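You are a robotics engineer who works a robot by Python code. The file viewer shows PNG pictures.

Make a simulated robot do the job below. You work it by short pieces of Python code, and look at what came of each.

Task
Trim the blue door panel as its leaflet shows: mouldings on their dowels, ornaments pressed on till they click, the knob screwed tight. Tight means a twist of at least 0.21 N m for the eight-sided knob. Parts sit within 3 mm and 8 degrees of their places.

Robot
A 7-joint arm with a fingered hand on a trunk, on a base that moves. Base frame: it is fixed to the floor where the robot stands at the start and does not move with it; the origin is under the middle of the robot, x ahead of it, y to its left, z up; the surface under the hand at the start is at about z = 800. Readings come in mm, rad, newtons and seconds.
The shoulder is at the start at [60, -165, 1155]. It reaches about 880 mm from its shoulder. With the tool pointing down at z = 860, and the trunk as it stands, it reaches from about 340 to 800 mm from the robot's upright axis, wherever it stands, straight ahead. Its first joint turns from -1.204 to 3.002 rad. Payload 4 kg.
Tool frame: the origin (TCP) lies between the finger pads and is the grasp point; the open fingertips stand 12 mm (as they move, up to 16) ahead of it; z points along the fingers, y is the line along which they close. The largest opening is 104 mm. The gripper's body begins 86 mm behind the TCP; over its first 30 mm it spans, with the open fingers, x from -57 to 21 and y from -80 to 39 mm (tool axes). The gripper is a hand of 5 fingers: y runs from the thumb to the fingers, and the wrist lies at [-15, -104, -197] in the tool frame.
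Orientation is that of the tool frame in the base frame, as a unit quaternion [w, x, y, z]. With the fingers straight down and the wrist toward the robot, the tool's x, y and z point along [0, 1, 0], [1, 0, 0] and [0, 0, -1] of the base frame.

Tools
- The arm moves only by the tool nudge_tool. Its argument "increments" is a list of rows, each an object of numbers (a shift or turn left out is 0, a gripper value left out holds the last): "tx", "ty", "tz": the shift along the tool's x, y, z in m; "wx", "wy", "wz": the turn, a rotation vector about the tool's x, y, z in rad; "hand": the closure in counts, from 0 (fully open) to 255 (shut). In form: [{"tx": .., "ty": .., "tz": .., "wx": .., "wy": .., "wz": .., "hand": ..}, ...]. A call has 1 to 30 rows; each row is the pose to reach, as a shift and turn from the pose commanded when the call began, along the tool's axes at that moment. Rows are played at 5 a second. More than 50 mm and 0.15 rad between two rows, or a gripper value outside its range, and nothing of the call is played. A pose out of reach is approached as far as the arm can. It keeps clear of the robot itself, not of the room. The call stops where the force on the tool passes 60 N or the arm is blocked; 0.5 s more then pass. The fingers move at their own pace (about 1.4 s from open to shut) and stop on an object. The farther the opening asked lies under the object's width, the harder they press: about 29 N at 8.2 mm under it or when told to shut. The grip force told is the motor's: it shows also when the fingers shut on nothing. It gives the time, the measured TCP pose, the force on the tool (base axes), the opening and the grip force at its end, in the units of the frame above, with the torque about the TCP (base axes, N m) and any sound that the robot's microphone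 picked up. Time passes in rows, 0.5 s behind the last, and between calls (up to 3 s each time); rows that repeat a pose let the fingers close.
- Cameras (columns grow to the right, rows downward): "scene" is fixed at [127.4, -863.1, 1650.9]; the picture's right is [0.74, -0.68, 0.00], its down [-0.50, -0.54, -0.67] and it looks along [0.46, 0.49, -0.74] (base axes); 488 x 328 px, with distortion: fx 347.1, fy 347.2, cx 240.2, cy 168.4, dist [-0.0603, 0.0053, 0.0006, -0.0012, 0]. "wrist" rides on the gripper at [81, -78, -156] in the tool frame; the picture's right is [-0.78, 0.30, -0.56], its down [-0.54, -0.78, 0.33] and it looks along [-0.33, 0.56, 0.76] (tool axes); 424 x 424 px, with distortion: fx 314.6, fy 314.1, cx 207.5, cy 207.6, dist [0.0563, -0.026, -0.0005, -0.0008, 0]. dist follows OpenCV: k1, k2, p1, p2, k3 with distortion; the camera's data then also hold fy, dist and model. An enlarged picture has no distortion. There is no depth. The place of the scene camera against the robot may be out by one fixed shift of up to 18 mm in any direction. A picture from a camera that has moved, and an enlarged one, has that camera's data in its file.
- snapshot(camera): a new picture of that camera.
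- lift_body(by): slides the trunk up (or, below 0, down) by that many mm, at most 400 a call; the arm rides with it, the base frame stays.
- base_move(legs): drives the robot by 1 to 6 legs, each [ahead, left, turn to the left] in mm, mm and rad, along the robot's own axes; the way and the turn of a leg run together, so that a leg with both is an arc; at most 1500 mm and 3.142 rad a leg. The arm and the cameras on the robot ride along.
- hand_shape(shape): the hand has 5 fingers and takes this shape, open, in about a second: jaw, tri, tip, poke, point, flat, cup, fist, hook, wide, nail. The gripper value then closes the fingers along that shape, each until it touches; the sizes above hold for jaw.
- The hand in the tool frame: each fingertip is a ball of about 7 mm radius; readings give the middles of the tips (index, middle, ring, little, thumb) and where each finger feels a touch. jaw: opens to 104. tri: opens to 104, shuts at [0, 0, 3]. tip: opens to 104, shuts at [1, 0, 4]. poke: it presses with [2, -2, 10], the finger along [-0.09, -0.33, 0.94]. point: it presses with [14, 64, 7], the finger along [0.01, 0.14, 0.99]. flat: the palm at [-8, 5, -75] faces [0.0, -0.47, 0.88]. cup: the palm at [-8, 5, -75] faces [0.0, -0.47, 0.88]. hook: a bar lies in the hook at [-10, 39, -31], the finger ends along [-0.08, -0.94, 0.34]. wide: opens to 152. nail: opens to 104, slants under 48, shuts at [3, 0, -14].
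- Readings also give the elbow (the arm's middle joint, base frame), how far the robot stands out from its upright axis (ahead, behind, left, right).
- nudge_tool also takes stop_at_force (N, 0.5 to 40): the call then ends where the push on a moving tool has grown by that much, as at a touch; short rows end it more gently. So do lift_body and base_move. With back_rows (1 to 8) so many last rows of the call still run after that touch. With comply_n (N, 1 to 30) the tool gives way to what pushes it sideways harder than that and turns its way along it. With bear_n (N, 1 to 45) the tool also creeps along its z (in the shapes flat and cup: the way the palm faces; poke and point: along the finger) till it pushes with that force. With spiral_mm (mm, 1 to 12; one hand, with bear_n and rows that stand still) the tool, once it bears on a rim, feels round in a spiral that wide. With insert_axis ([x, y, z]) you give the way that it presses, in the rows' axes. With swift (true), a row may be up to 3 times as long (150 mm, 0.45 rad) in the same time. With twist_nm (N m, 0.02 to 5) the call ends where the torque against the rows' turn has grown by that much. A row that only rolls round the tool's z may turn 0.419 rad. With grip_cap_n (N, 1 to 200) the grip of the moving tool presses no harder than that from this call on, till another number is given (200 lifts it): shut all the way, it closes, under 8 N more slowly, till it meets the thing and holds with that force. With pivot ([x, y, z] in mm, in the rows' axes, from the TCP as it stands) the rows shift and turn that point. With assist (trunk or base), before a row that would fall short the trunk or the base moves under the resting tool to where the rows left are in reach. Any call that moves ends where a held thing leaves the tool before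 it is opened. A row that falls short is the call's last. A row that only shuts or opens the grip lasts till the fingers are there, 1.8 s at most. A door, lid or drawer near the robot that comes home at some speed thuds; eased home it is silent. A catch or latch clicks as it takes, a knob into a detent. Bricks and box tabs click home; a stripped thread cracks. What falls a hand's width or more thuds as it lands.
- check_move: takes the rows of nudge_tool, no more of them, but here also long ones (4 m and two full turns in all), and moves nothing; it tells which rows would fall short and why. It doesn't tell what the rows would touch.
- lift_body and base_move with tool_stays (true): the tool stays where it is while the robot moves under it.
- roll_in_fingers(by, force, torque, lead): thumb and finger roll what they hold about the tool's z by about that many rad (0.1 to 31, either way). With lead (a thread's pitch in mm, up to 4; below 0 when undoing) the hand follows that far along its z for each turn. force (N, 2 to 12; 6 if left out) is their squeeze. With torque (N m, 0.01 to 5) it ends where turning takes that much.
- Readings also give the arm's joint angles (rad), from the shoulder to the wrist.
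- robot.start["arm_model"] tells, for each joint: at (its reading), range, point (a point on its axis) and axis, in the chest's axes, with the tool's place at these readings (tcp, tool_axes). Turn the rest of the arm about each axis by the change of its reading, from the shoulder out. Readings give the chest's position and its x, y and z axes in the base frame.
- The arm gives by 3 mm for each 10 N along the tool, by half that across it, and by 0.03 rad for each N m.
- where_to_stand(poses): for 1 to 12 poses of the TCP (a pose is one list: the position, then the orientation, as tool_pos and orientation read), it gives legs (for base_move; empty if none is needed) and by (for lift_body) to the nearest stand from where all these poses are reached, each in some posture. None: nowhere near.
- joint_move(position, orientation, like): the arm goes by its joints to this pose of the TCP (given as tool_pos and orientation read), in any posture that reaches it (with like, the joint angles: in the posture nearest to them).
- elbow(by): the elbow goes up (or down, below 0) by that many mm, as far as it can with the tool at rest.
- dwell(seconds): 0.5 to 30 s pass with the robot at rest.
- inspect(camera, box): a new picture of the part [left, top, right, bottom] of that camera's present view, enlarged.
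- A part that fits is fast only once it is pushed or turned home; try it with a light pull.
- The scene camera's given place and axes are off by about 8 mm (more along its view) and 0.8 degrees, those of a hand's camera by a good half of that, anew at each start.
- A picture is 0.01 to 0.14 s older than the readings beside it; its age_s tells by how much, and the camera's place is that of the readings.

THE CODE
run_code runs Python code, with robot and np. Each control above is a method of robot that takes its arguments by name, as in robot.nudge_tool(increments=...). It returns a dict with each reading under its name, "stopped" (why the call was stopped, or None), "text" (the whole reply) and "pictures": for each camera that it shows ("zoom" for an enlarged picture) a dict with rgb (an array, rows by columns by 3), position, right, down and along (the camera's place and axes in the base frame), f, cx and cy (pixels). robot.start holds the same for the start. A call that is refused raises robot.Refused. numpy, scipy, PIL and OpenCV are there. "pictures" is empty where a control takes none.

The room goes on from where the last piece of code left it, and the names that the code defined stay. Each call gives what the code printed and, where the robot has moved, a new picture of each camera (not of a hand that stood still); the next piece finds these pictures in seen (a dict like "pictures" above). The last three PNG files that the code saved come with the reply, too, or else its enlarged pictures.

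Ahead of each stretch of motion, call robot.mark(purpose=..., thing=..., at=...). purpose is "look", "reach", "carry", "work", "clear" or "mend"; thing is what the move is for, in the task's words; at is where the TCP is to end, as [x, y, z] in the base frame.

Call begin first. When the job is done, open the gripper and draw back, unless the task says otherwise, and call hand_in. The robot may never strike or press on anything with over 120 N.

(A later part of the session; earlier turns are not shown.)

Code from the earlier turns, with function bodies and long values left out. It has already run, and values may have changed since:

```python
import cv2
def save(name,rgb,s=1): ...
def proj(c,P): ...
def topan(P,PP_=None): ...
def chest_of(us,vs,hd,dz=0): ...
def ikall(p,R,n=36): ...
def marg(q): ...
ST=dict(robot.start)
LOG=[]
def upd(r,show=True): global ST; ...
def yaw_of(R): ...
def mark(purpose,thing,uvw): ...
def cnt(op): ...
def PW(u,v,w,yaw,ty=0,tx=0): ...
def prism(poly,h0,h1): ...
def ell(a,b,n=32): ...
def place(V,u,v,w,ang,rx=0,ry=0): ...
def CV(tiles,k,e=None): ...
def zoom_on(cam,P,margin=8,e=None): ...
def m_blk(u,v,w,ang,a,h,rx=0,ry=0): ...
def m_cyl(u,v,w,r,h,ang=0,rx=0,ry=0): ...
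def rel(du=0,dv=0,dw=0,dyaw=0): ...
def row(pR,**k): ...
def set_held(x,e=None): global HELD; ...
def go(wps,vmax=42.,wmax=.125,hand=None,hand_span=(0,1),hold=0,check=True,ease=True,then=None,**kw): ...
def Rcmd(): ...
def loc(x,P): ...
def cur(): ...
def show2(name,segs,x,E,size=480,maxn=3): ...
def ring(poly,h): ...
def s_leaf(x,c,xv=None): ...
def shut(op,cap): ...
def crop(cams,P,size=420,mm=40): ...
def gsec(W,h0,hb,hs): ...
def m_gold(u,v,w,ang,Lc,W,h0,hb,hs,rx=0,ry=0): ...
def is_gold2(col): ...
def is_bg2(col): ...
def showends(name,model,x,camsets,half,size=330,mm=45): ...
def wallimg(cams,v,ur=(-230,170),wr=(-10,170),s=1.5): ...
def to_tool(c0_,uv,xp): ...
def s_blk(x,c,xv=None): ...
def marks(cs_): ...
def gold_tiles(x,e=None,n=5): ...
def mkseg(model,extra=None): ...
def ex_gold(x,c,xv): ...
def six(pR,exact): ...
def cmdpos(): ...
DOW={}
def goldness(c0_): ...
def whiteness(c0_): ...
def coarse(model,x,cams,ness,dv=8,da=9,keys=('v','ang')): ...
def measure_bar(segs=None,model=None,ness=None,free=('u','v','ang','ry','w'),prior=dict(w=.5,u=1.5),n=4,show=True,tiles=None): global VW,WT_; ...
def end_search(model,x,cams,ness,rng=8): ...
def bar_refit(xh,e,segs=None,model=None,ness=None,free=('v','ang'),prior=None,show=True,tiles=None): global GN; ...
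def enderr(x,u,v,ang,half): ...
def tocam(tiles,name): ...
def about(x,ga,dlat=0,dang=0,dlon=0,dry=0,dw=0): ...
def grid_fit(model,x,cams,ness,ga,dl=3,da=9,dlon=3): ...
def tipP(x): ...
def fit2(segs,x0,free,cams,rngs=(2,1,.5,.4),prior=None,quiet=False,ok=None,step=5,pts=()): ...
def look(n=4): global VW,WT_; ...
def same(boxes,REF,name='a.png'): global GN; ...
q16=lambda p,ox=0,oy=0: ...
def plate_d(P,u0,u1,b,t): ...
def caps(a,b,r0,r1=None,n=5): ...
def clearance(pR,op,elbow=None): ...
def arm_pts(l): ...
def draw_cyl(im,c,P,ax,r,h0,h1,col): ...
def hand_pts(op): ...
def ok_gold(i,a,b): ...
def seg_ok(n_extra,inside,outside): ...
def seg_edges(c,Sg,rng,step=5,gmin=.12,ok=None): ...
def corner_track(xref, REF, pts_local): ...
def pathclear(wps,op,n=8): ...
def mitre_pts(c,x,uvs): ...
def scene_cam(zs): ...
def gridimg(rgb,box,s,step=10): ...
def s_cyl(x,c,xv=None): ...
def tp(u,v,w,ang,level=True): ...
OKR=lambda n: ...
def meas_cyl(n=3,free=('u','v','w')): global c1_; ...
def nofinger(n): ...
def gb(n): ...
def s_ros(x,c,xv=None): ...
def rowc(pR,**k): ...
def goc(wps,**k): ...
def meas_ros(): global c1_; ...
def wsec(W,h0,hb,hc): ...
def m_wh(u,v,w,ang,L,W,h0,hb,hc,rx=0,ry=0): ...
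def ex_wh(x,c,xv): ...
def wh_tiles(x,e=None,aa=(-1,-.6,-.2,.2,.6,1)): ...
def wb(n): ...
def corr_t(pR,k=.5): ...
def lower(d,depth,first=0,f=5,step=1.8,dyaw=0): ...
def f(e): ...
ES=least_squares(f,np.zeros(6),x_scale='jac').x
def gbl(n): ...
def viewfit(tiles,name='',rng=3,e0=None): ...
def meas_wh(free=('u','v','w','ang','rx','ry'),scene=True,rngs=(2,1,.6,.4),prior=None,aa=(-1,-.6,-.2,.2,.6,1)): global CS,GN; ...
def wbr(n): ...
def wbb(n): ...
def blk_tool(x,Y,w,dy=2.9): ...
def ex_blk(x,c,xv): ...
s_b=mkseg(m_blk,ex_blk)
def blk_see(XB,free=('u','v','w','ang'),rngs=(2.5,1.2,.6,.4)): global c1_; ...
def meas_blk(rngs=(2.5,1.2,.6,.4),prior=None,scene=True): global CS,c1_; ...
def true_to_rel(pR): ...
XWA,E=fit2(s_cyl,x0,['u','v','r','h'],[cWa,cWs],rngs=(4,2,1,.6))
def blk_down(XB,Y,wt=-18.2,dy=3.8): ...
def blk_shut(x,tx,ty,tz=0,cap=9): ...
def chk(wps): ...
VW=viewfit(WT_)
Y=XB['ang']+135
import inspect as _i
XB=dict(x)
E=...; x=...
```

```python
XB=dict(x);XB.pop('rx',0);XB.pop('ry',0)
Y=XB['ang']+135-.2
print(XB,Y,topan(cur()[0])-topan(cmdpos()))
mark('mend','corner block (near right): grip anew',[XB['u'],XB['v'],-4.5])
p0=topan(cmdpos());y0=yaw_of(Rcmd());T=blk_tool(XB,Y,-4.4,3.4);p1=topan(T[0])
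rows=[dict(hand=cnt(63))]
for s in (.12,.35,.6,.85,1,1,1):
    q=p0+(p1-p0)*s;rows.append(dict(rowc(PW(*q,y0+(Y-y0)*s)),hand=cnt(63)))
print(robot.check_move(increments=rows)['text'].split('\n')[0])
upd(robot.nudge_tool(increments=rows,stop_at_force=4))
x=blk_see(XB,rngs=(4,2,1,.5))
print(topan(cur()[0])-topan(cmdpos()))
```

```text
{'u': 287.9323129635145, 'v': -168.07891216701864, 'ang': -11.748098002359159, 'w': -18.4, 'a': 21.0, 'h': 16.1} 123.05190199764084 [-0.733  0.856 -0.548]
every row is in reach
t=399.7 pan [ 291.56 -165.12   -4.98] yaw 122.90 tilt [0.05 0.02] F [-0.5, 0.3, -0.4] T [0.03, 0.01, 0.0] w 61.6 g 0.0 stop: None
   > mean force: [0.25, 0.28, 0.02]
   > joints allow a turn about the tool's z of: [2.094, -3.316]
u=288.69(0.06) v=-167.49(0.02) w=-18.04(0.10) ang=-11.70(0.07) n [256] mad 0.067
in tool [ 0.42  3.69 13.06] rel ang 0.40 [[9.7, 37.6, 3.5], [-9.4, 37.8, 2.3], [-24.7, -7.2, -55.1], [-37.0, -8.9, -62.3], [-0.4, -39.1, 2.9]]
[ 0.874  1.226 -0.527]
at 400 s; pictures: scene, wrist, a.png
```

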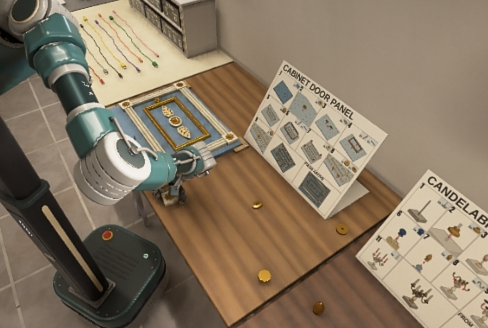

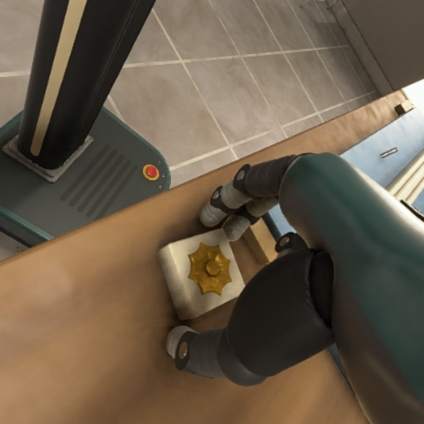

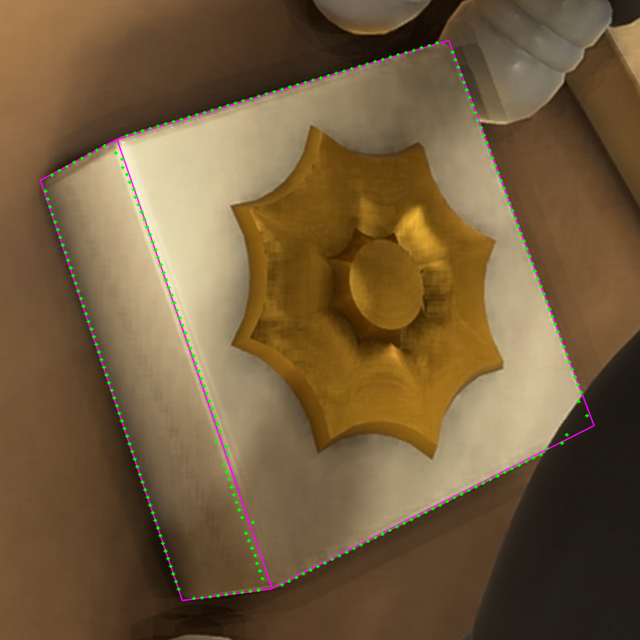

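```python
mark('reach','corner block (near right)',[XB['u'],XB['v'],-4.5])
x=blk_shut(x,0,0,0)
set_held(x)
```

```text
t=401.4 pan [ 291.55 -165.24   -5.02] yaw 123.01 tilt [0.07 0.  ] F [-0.7, 0.7, 0.6] T [-0.02, 0.04, 0.02] w 48.1 g 8.9 stop: None
   > mean force: [0.01, -0.02, -0.38]
   > touch: [[5.4, 27.1, 4.1], [-4.8, 28.5, 4.2], -, -, [0.4, -26.9, 2.8]]
   > joints allow a turn about the tool's z of: [2.094, -3.316]
u=287.82(0.07) v=-167.63(0.03) w=-17.77(0.11) ang=-13.52(0.08) n [241] mad 0.066
in tool [-0.04  4.43 12.76] rel ang -1.53 [[9.1, 31.2, 4.6], [-9.0, 30.6, 4.1], [-24.5, -7.3, -61.3], [-36.4, -7.3, -67.6], [0.4, -31.7, 2.2]]
in hand [-0.04  4.43 12.76] [ 0.05  0.04 43.47]
at 401 s; pictures: scene, wrist, a.png
```

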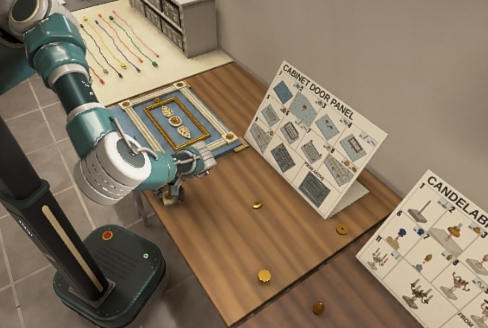

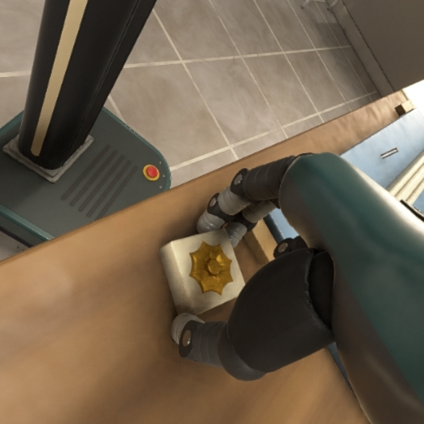

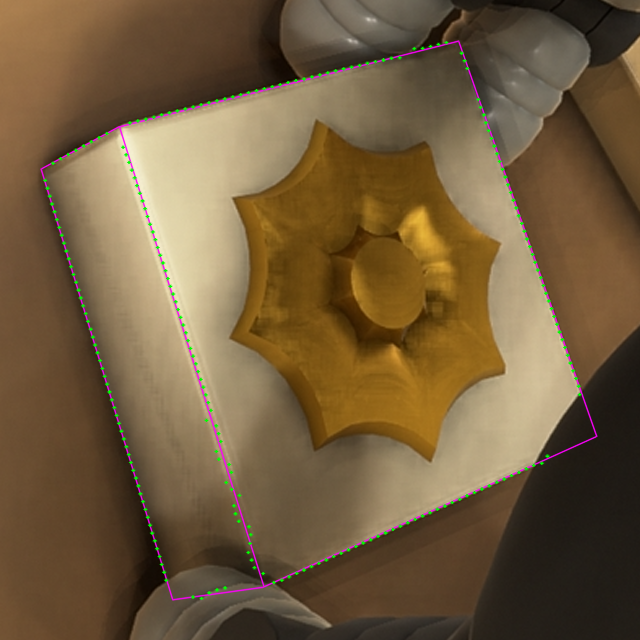

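```python
T_=tp(186.6,-116.5,23,90,False);print(topan(T_[0]),yaw_of(T_[1]))
W_=[rel(0,0,14),PW(275,-160,38,138),PW(228,-135,50,185),T_]
go(W_,check='only')
mark('carry','corner block (near right)',topan(T_[0]))
r=go(W_,vmax=32,hold=2)
print(r['elbow'],r['joint angles'])
x=meas_blk()
```

```text
[ 183.408 -113.433   35.757] -133.46526446672746
17 every row is in reach
t=406.1 pan [ 182.94 -111.59   35.18] yaw -133.44 tilt [-0.16 -0.09] F [-0.3, 0.0, -0.3] T [0.0, -0.01, 0.0] w 48.0 g 9.4 stop: None
   > mean force: [-0.23, 0.0, -0.2]
   > touch: [[4.7, 27.6, 3.9], [-5.2, 27.7, 3.8], -, -, [1.6, -26.1, 3.1]]
   > joints allow a turn about the tool's z of: [5.585, -1.396]
[430.9, -384.1, 1154.5] [0.206, 1.016, -0.925, 1.995, 1.103, -1.838, -2.581]
view: lines 1 mad 0.064 dowels 0 mad 0.000 marks ['gr', 'wn', 'wr'] mad 0.052 e [ 0.9  0.2 -0.4 -1.   1.7 -0.1] sd tcp [0.1  0.24 0.36]
{'u': 185.23, 'v': -115.29, 'w': 23.32, 'ang': 89.97, 'rx': 0.29, 'ry': 0.17}
u=185.31(0.05) v=-114.86(0.04) w=23.86(0.05) ang=90.25(0.09) rx=0.15(0.18) ry=-1.18(0.08) n [208, 58] mad 0.035
true-cmd [-1.43  1.48  0.04] [-3.7  4.6 -0.4]
at 406 s; pictures: scene, wrist, a.png
```

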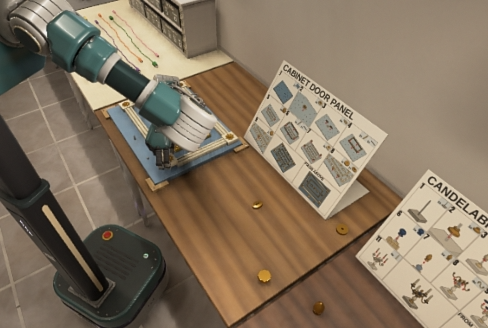

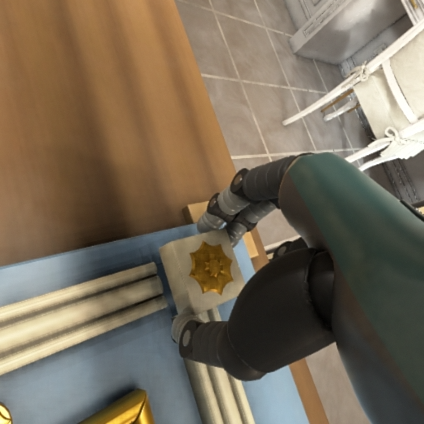

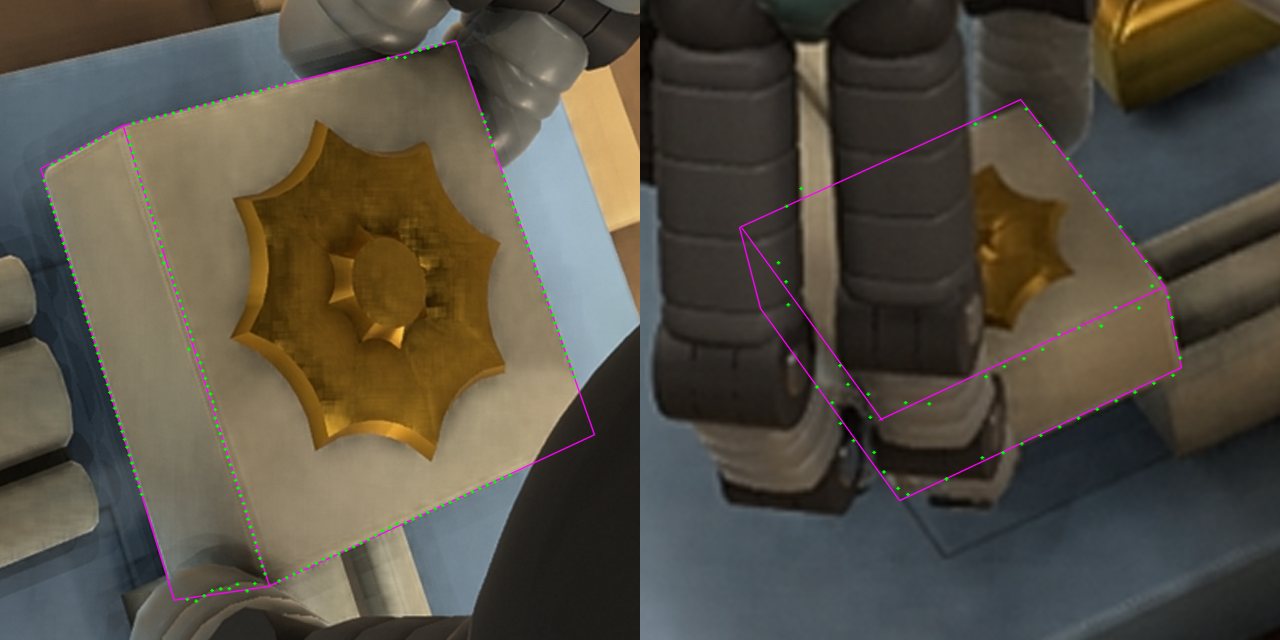

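```python
x.update(rx=0,ry=-.5);set_held(x,VW['e'])
DOW.pop('b1-1',None)
goc([corr_t(tp(186.6,-116.5,w_,90,False),.6) for w_ in (19,15.5,12,9,9)],stop_at_force=3)
x=meas_blk()
```

```text
in hand [ 0.33  4.19 12.22] [-0.24 -0.63 43.75]
t=407.2 pan [ 182.69 -111.85   19.78] yaw -133.97 tilt [-0.63  0.01] F [0.1, -0.2, -0.7] T [0.02, 0.02, 0.02] w 48.0 g 8.2 stop: None
   > touch: [[5.3, 27.2, 3.5], [-4.7, 27.6, 4.2], -, -, [1.5, -26.1, 3.7]]
   > joints allow a turn about the tool's z of: [5.76, -1.396]
view: lines 0 mad 0.000 dowels 0 mad 0.000 marks ['gr', 'wn', 'wr'] mad 0.032 e [ 1.8 -1.   0.   1.   2.1 -0.9] sd tcp [0.13 0.26 0.35]
{'u': 186.27, 'v': -116.55, 'w': 9.14, 'ang': 89.81, 'rx': 0.2, 'ry': -0.03}
u=186.11(0.06) v=-116.89(0.04) w=8.80(0.05) ang=89.86(0.11) rx=1.10(0.22) ry=-0.05(0.09) n [180, 47] mad 0.053
true-cmd [-1.24  0.73 -0.32] [ 0.8  4.1 -3.3]
at 407 s; pictures: scene, wrist, a.png
```

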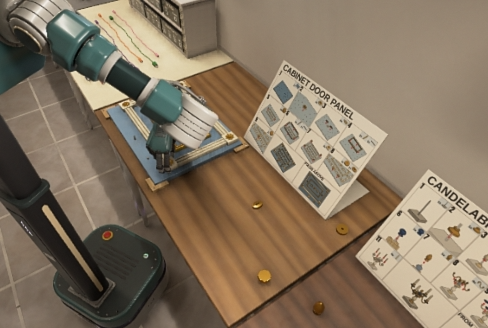

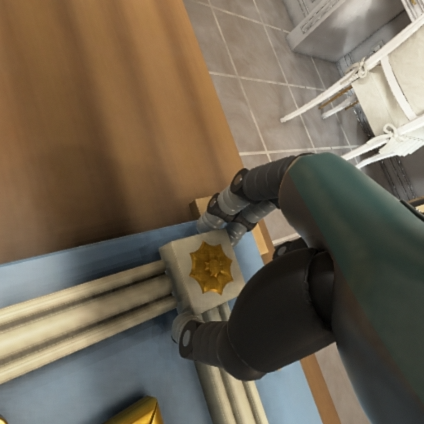

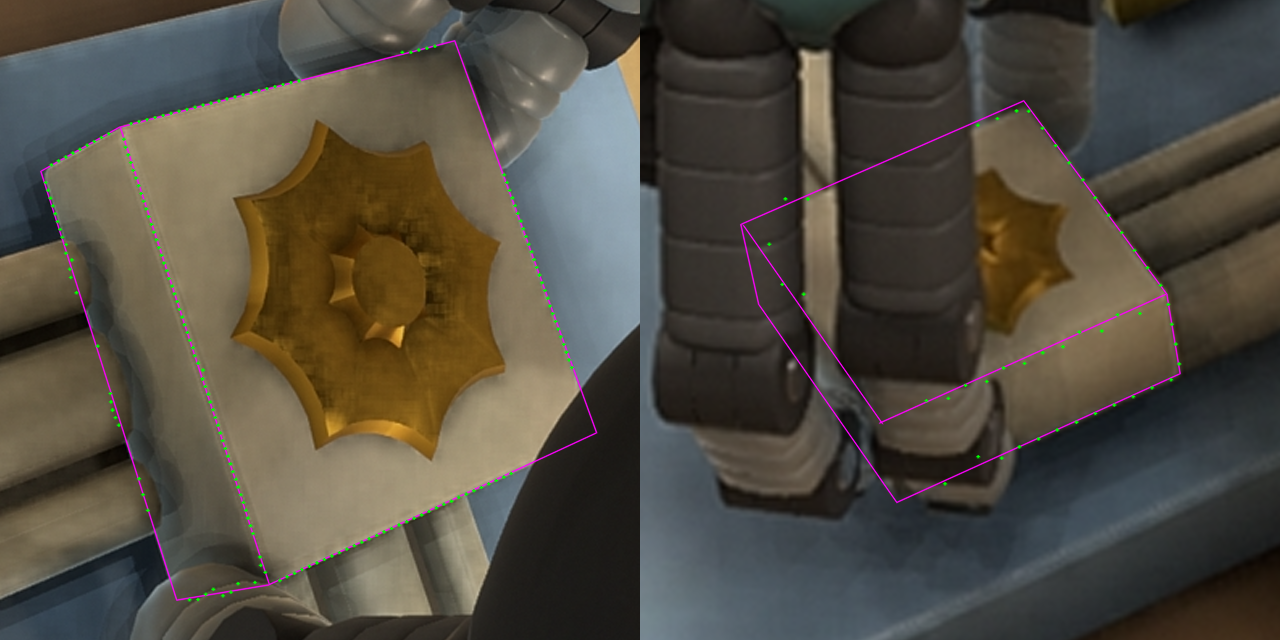

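```python
mark('work','corner block (near right): press on',[182,-110.5,10])
r=lower((-0.7,1.3),11.5,first=1.0,f=8,step=1.6)
x=meas_blk()
```

```text
t=409.1 pan [ 183.18 -111.38   10.96] yaw -133.94 tilt [-0.57  0.05] F [0.1, 0.0, 6.7] T [0.03, 0.0, 0.02] w 48.4 g 8.8 stop: None
   > touch: [[5.5, 26.1, 4.1], [-5.1, 27.3, 3.6], -, -, [1.0, -28.0, 1.8]]
   > joints allow a turn about the tool's z of: [5.934, -1.396]
   > heard: snap
view: lines 0 mad 0.000 dowels 0 mad 0.000 marks ['gr', 'wn', 'wr'] mad 0.033 e [ 1.6 -0.3 -0.3  0.   1.6 -0.9] sd tcp [0.13 0.25 0.32]
{'u': 185.93, 'v': -115.47, 'w': 0.19, 'ang': 89.81, 'rx': 0.16, 'ry': -0.08}
u=185.40(0.06) v=-115.62(0.05) w=0.94(0.06) ang=89.48(0.11) rx=1.06(0.19) ry=-0.44(0.09) n [153, 46] mad 0.048
true-cmd [-1.18  0.28  2.55] [ 1.6  3.1 -3.4]
at 409 s; pictures: scene, wrist, a.png
```

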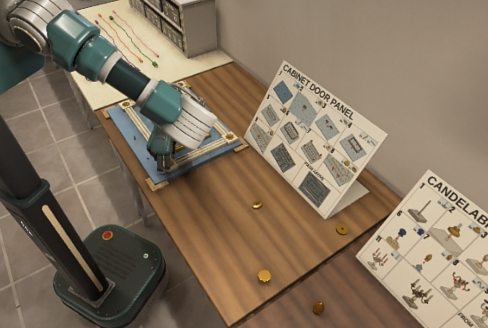

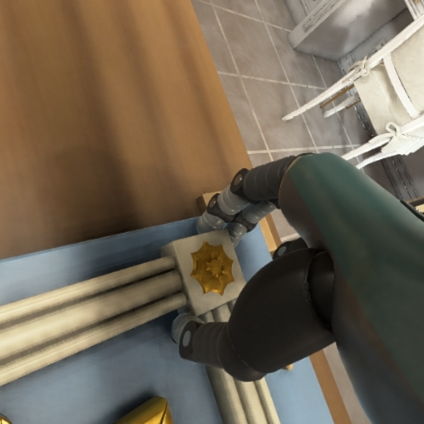

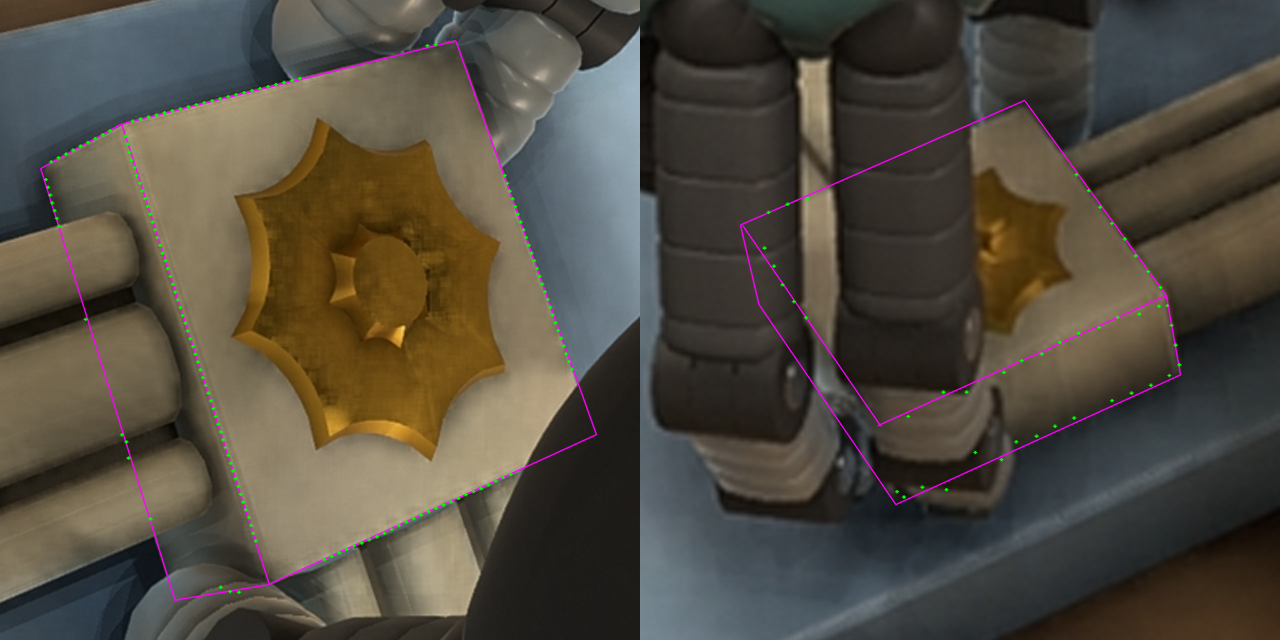

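```python
mark('work','corner block (near right): light pull',[183,-111,13])
r=upd(robot.nudge_tool(increments=[row(rel(0,0,d)) for d in (1.6,2.8,3.8,3.8,3.8)]))
x=meas_blk()
```

```text
t=410.1 pan [ 183.72 -112.11   12.12] yaw -134.01 tilt [-0.72  0.09] F [-0.3, 1.9, -1.3] T [0.03, -0.03, -0.03] w 48.0 g 8.8 stop: None
   > mean force: [-0.16, 0.72, -0.56]
   > touch: [[5.3, 26.2, 3.7], [-5.2, 26.9, 3.8], -, -, [0.8, -26.9, 2.4]]
   > joints allow a turn about the tool's z of: [5.934, -1.396]
view: lines 0 mad 0.000 dowels 0 mad 0.000 marks ['gr', 'wn', 'wr'] mad 0.052 e [ 1.2  0.2 -0.7 -0.6  1.  -0.9] sd tcp [0.13 0.26 0.34]
{'u': 185.95, 'v': -115.48, 'w': 1.2, 'ang': 89.74, 'rx': 0.26, 'ry': 0.01}
u=185.38(0.06) v=-115.69(0.06) w=0.95(0.06) ang=89.48(0.11) rx=0.97(0.20) ry=-0.38(0.09) n [165, 41] mad 0.053
true-cmd [-1.12  0.39 -0.43] [ 0.2  5.2 -4.6]
at 410 s; pictures: scene, wrist, a.png
```

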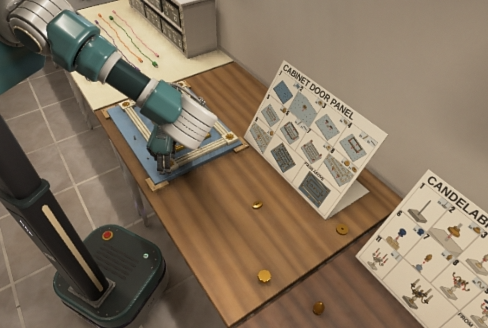

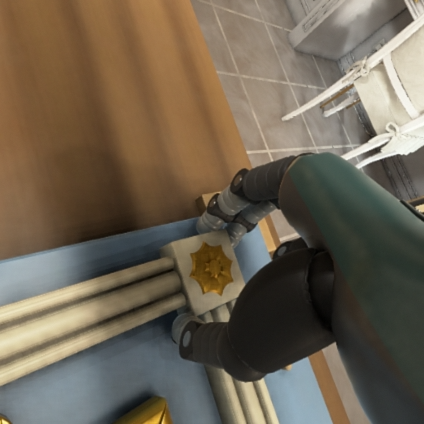

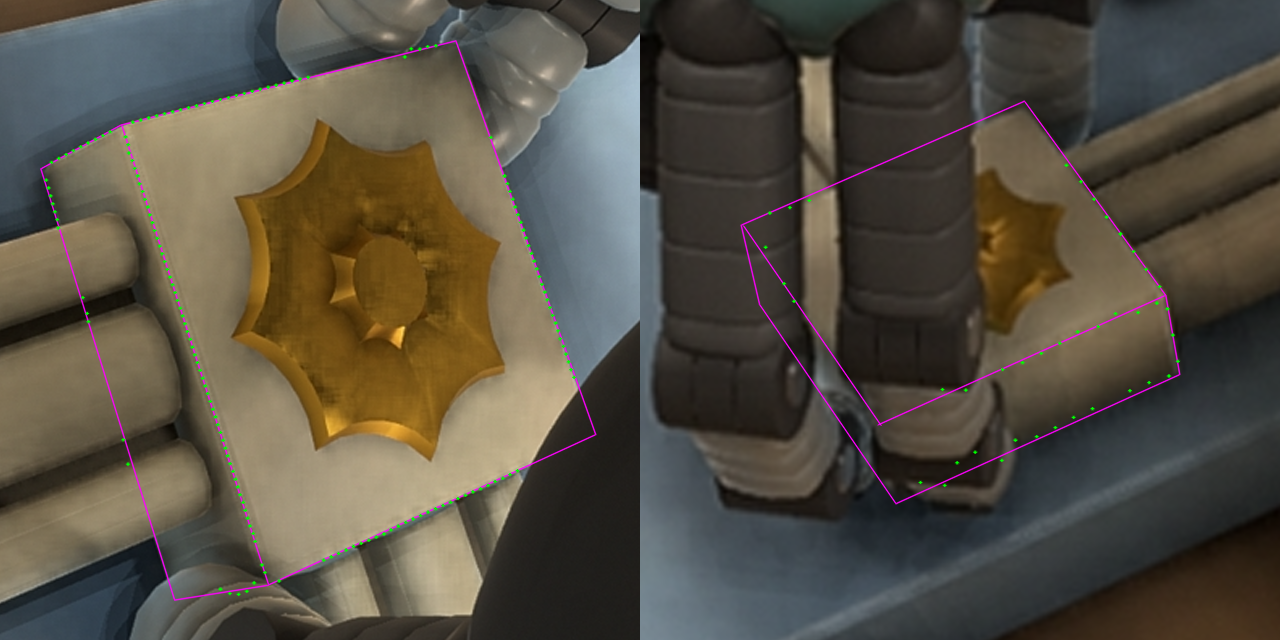

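```python
r=upd(robot.nudge_tool(increments=[row(rel(0,0,d)) for d in (.8,.8,.8,.8)]))
x=meas_blk()
```

```text
t=411.0 pan [ 183.64 -112.01   12.17] yaw -134.01 tilt [-0.7   0.15] F [-0.8, 1.9, -1.7] T [0.02, -0.02, -0.02] w 48.0 g 8.5 stop: None
   > mean force: [-0.41, 0.94, -1.7]
   > touch: [[4.4, 26.8, 4.3], [-4.8, 28.3, 4.3], -, -, [1.0, -27.3, 1.9]]
   > joints allow a turn about the tool's z of: [5.934, -1.396]
view: lines 0 mad 0.000 dowels 0 mad 0.000 marks ['gr', 'wn', 'wr'] mad 0.070 e [ 1.4  0.2 -0.6 -0.6  1.  -0.5] sd tcp [0.13 0.26 0.34]
{'u': 185.87, 'v': -115.57, 'w': 1.25, 'ang': 89.72, 'rx': 0.19, 'ry': 0.03}
u=185.35(0.06) v=-115.69(0.05) w=1.11(0.06) ang=89.49(0.10) rx=0.91(0.21) ry=-0.47(0.09) n [160, 50] mad 0.044
true-cmd [-0.97  0.35 -1.31] [-0.2  3.9 -5. ]
at 411 s; pictures: scene, wrist, a.png
```

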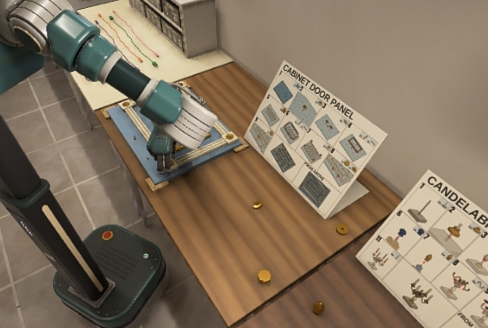

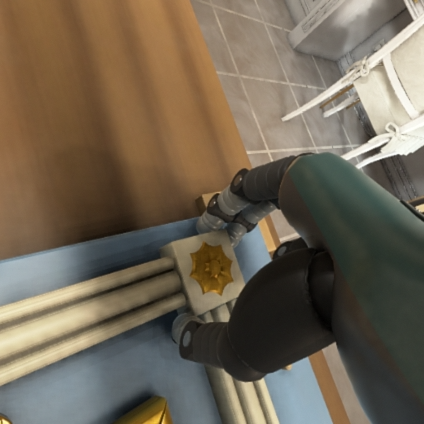

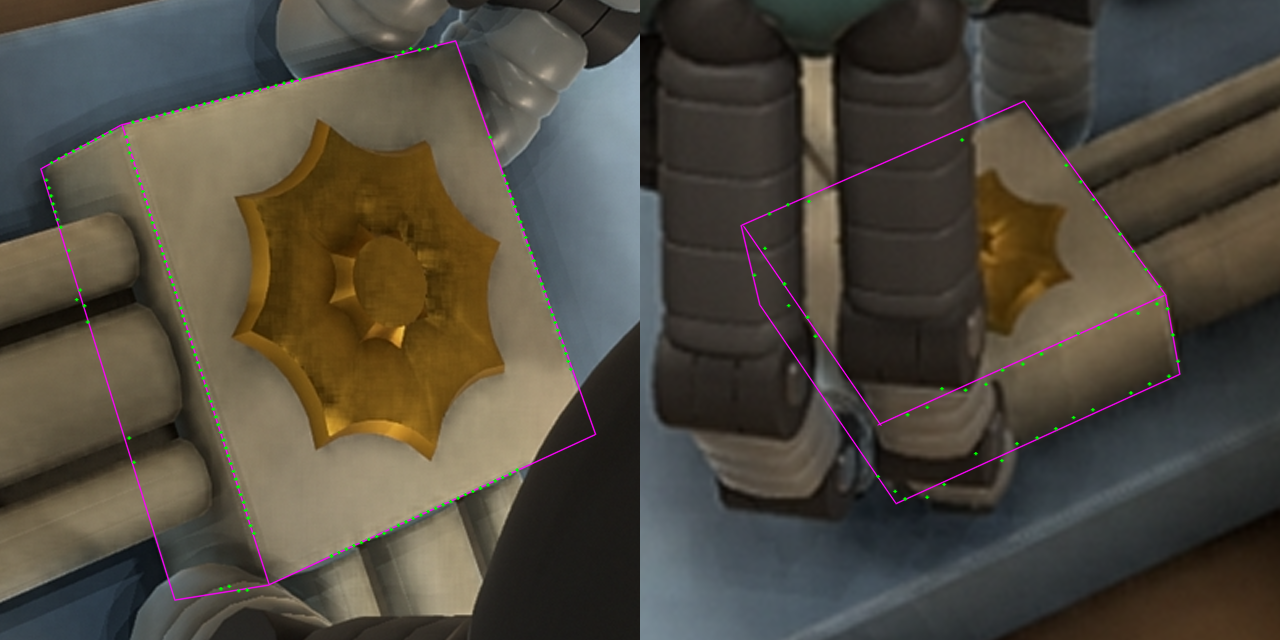

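```python
mark('clear','corner block (near right)',[183,-112,13.5])
r=upd(robot.nudge_tool(increments=[dict(hand=cnt(57))],grip_cap_n=7))
from PIL import Image
def zz(box,name):
    z=robot.inspect(camera='scene',box=box)['pictures']['zoom'];Image.fromarray(z['rgb']).save(name);return z
z=zz([280,130,350,200],'a.png');z=zz([240,192,275,217],'b.png');z=zz([247,260,283,290],'c.png')
```

```text
t=412.3 pan [ 182.89 -111.55   13.32] yaw -133.93 tilt [-0.71  0.09] F [-0.2, -0.7, 0.7] T [0.02, 0.01, -0.01] w 55.8 g 0.1 stop: None
   > mean force: [-0.77, 0.26, -0.35]
   > joints allow a turn about the tool's z of: [5.934, -1.396]
at 412 s; pictures: scene, wrist, a.png, b.png, c.png
```

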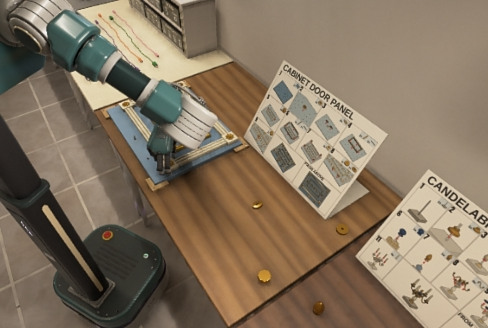

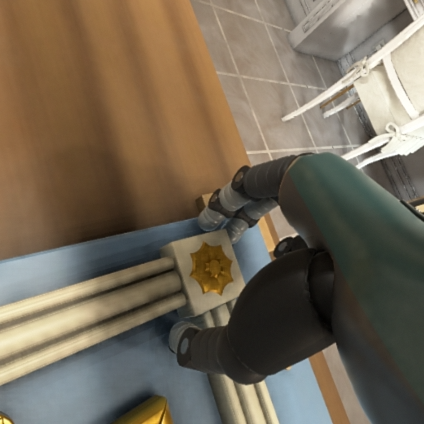

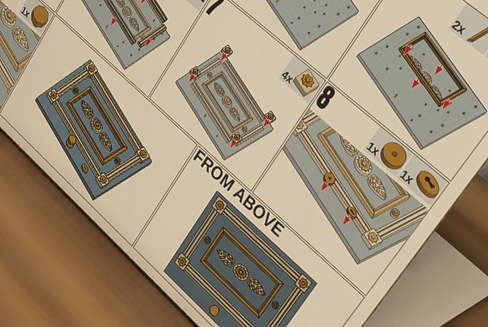

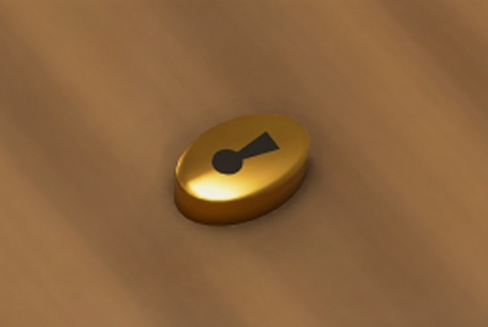

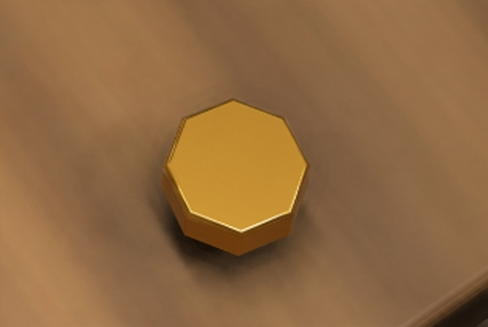

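```python
def m_esc(u,v,w,a,b,h,ang=0,rx=0,ry=0): return place(prism(ell(a,b,48),0,h),u,v,w,ang,rx,ry)
s_esc=mkseg(m_esc)
def octo(af): R=af/2/np.cos(np.pi/8);t=(np.arange(8)+.5)*np.pi/4;return np.c_[R*np.cos(t),R*np.sin(t)]
def m_knob(u,v,w,af,h0,h1,ang=0,rx=0,ry=0,**k): return place(prism(octo(af),h0,h1),u,v,w,ang,rx,ry)
def knob_extra(x,c,xv): return loc(x,ring(octo(x['af']),x['h1']))
s_knob=mkseg(m_knob)
XE=dict(u=457,v=37,w=-18.2,a=17.5,b=11.5,h=6,ang=87)
zE=CV([zoom_on('scene',m_esc(**XE),margin=4)],'scene',ES)
XE,E=fit2(s_esc,XE,['u','v','a','b','h','ang'],zE,rngs=(5,3,2,1,.6));show2('a.png',s_esc,XE,E,size=600)
zW=CV([zoom_on('scene',m_cyl(**XWA),margin=4)],'scene',ES)
XW2,E=fit2(s_cyl,XWA,['u','v','r','h'],zW,rngs=(4,2,1,.6));show2('b.png',s_cyl,XW2,E,size=600)
XK=dict(u=645,v=-80,w=-18.2,af=33,h0=12,h1=24,ang=0)
zK=CV([zoom_on('scene',m_knob(**XK),margin=6)],'scene',ES)
im=zK[0]['rgb'].copy()
for q in proj(zK[0],m_knob(**XK)): cv2.circle(im,(int(q[0]),int(q[1])),2,(255,0,255),-1)
save('c.png',im)
```

```text
u=457.74(0.96) v=38.28(0.89) a=15.19(0.98) b=8.20(1.11) h=4.35(3.51) ang=85.26(2.55) n [34] mad 0.046
u=660.31(0.07) v=190.30(0.11) r=17.03(0.08) h=8.15(0.30) n [28] mad 0.026
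at 412 s; pictures: a.png, b.png, c.png
```

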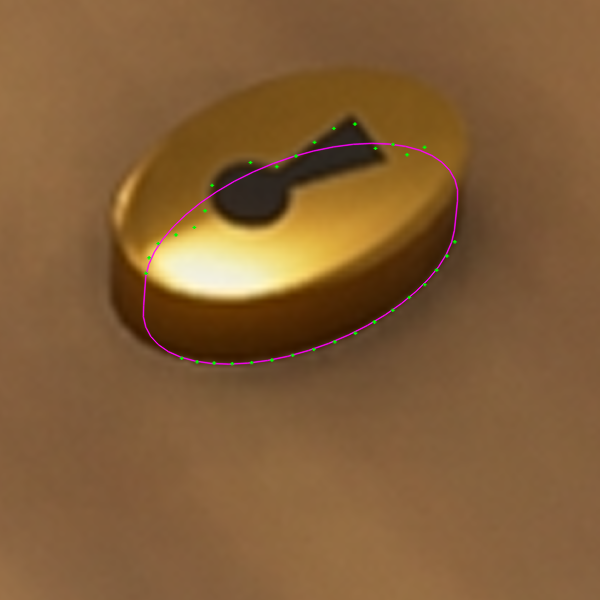

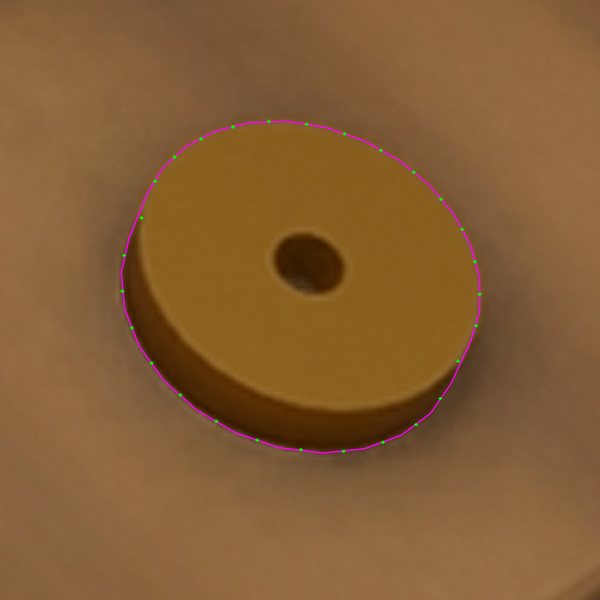

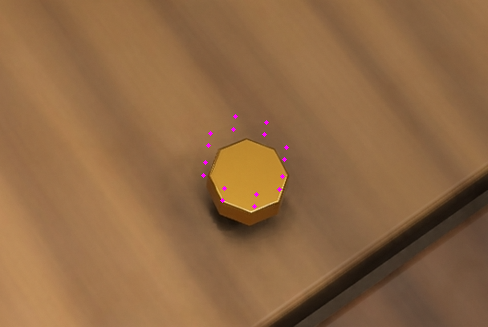

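```python
XWA=dict(XW2)
XE=dict(u=455.5,v=38.5,w=-18.2,a=17.,b=11,h=7.5,ang=87)
XE,E=fit2(s_esc,XE,['u','v','a','b','h','ang'],zE,rngs=(1.5,1,.6),prior=dict(h=1));show2('a.png',s_esc,XE,E,size=600)
XK=dict(u=656,v=-84,w=-18.2,af=32,h0=12,h1=24,ang=0)
zK=CV([zoom_on('scene',m_knob(**XK),margin=4)],'scene',ES)
for a0 in (0,15,30):
    XK_,E=fit2(s_knob,dict(XK,ang=a0),['u','v','af','h0','ang'],zK,rngs=(4,3,2,1,.6))
show2('b.png',s_knob,XK_,E,size=600)
```

```text
u=454.97(0.21) v=38.90(0.19) a=17.02(0.16) b=11.13(0.22) h=8.26(0.73) ang=87.25(1.11) n [48] mad 0.032
u=653.25(0.10) v=-84.73(0.10) af=30.64(0.20) h0=12.65(0.57) ang=-10.82(0.52) n [44] mad 0.052
u=652.96(0.10) v=-84.46(0.09) af=29.95(0.18) h0=10.93(0.51) ang=33.71(0.60) n [43] mad 0.082
u=653.25(0.11) v=-84.74(0.10) af=30.65(0.20) h0=12.68(0.57) ang=34.16(0.52) n [44] mad 0.052
at 412 s; pictures: a.png, b.png
```

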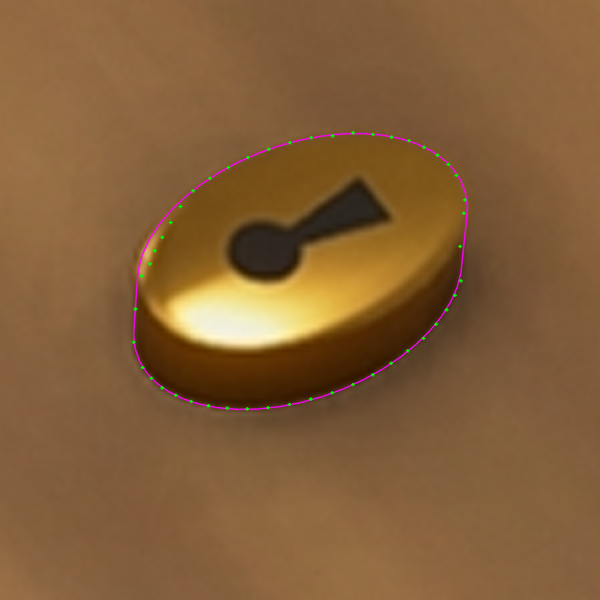

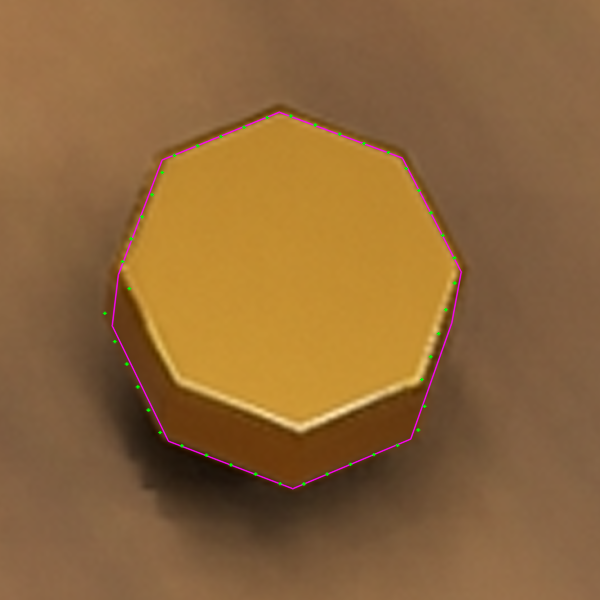

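```python
XK=dict(XK_)
for k,v in list(globals().items()):
    if isinstance(v,dict) and 'u' in v and 'w' in v and len(v)<14 and not k.startswith('_'): print(k,{a:round(float(b),1) for a,b in v.items() if np.isscalar(b) and not isinstance(b,str)})
print(ST['trunk travel'],ST['chest'],ST['robot x, y, heading'],ST['stands out'] if 'stands out' in ST else '')
print([ (k,v) for k,v in ST.items() if k not in('pictures','text')])
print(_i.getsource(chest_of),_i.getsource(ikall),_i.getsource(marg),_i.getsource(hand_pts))
for L in LOG:
    if 'touch' in L['text'] and L['gripper_force']>3 and L['clock']<140: print(L['clock'],topan(np.array(L['tool_pos'])).round(1),L['width'],L['gripper_force'],L.get('shape'),L.get('touch'))
```

```text
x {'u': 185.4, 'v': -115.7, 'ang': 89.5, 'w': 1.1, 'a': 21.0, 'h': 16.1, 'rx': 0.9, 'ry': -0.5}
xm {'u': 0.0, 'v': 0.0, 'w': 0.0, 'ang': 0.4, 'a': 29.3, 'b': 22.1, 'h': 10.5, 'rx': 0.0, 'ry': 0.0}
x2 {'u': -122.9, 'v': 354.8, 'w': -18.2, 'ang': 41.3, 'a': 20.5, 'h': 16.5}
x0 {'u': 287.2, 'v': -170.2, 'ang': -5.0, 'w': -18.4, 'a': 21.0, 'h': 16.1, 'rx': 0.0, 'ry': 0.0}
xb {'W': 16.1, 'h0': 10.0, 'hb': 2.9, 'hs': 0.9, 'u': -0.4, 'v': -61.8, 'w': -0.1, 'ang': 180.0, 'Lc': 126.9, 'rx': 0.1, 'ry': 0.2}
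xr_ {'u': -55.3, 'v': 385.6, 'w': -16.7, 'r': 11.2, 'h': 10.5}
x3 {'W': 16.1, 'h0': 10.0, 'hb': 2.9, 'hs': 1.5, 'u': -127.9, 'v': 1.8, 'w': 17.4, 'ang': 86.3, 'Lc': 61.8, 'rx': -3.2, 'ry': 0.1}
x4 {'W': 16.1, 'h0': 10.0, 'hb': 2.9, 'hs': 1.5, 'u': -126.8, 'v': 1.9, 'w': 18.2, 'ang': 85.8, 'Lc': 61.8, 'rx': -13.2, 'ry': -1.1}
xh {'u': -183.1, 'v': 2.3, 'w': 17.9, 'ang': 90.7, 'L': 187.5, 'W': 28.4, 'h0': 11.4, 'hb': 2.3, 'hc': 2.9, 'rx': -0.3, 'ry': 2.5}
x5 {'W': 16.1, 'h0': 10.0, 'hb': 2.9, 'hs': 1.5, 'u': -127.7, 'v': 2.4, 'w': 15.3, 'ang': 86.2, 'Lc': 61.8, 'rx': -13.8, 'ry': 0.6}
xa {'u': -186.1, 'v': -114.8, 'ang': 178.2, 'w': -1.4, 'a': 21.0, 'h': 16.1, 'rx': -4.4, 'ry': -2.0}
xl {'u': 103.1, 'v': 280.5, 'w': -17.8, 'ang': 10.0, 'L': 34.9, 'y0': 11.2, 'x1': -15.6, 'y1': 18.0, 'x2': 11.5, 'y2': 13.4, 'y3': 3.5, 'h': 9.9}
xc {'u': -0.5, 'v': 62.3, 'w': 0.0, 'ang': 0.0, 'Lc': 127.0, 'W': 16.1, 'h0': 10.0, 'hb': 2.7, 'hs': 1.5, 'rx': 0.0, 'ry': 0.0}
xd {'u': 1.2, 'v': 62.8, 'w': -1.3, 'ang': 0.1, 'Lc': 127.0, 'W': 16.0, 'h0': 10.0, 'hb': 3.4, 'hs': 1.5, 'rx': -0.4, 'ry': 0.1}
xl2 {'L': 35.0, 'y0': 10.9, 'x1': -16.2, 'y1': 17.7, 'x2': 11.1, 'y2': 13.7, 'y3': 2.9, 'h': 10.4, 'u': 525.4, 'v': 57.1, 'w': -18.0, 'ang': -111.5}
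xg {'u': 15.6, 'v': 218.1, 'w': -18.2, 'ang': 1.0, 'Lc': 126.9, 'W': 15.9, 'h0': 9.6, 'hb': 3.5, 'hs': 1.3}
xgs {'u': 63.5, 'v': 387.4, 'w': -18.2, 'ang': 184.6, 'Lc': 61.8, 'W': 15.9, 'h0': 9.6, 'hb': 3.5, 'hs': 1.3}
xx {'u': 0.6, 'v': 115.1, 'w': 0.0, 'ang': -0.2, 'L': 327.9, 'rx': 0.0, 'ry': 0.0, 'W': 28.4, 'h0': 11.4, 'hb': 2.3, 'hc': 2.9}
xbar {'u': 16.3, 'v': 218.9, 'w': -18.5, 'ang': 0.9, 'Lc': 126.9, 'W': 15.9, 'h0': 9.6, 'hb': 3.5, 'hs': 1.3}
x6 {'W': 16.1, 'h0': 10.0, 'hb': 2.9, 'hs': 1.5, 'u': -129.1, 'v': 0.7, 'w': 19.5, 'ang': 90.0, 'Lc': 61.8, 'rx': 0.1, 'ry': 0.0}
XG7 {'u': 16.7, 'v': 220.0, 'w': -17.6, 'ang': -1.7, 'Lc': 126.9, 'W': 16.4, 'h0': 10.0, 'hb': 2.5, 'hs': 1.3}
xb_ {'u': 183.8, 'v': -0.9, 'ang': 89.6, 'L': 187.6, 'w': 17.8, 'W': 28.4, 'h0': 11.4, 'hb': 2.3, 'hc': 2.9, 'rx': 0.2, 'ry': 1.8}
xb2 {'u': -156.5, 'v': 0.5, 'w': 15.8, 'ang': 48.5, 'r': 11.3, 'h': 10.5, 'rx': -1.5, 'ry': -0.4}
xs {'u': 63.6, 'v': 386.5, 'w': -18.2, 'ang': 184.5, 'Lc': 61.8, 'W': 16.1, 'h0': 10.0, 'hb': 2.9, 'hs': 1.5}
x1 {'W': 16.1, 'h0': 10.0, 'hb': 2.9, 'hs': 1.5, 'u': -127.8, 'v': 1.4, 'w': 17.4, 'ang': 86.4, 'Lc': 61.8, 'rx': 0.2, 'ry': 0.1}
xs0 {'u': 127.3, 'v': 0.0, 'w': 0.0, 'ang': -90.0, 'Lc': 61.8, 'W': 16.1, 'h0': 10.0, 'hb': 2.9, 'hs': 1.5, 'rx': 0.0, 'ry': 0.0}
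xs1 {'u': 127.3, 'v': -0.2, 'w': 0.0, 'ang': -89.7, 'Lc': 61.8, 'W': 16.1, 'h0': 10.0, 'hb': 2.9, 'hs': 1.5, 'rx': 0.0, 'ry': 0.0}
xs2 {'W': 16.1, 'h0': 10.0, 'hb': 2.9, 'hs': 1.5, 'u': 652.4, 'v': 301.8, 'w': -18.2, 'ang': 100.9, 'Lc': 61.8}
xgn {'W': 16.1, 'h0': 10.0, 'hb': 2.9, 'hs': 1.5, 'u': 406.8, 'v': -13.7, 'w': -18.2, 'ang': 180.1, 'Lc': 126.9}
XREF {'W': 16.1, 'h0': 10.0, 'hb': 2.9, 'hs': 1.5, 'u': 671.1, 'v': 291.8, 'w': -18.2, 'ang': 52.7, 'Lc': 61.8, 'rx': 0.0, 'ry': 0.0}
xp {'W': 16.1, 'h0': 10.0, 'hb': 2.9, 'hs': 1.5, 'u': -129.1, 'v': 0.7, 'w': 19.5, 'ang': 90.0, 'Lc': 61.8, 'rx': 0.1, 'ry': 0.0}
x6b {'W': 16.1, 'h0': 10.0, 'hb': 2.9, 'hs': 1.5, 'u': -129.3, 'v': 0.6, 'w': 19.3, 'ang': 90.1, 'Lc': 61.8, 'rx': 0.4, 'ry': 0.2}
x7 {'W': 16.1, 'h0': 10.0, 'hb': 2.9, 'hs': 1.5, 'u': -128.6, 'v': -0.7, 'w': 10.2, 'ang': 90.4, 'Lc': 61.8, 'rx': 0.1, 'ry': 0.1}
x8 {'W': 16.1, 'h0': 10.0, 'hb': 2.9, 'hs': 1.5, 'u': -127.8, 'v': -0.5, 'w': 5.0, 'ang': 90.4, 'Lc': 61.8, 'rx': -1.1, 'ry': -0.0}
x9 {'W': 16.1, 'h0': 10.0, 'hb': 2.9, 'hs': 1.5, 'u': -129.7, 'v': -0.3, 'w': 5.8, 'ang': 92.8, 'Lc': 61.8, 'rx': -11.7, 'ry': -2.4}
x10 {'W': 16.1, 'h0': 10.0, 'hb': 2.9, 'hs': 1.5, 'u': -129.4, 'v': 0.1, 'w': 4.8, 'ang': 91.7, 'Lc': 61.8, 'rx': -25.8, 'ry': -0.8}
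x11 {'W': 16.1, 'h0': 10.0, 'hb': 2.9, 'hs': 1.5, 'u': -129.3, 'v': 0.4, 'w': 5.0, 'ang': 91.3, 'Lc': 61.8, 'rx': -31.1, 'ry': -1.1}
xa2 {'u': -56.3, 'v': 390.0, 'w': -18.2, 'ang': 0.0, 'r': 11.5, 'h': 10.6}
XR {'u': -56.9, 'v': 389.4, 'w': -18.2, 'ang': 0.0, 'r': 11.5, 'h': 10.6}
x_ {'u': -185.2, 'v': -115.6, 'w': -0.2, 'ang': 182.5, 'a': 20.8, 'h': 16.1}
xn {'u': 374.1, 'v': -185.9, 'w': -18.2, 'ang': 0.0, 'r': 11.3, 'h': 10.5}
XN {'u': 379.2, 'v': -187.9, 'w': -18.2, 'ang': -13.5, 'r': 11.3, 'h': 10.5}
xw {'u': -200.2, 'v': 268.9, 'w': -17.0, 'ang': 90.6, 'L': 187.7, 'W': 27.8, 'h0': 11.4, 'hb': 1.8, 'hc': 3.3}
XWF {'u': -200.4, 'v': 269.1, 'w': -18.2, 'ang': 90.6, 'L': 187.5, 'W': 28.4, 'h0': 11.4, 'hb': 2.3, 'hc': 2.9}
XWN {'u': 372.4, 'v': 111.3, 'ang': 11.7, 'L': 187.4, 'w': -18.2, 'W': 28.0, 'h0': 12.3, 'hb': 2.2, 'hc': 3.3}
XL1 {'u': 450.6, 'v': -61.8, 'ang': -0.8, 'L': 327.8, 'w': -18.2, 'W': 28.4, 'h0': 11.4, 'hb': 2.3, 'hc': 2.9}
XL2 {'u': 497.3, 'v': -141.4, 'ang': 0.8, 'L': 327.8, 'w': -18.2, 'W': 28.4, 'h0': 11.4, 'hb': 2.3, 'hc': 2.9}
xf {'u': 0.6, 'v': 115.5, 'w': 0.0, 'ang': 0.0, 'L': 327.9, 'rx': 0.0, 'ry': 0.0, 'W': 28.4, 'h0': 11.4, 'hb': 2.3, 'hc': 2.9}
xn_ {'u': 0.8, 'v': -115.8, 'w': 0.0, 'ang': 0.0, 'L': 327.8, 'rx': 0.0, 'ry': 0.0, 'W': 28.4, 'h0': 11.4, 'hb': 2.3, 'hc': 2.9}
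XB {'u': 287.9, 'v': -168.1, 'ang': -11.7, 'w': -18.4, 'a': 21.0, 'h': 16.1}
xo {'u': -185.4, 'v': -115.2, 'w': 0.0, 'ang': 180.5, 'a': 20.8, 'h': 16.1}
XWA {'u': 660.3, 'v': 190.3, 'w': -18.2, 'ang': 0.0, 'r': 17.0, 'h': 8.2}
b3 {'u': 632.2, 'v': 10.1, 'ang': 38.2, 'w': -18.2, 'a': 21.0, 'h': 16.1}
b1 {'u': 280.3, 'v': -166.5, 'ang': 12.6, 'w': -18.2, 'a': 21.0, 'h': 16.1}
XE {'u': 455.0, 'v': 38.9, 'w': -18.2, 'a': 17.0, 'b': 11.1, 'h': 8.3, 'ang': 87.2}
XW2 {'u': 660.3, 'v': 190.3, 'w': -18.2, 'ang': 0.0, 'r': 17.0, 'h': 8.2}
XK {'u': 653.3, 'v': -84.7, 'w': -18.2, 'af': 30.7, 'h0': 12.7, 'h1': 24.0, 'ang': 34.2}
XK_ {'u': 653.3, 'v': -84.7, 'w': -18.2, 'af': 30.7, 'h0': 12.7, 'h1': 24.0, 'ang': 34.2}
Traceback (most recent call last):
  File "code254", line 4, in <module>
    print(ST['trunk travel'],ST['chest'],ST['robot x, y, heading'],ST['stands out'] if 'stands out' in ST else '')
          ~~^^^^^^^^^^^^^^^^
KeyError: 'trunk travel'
at 412 s; pictures: none, as the robot has not moved
```

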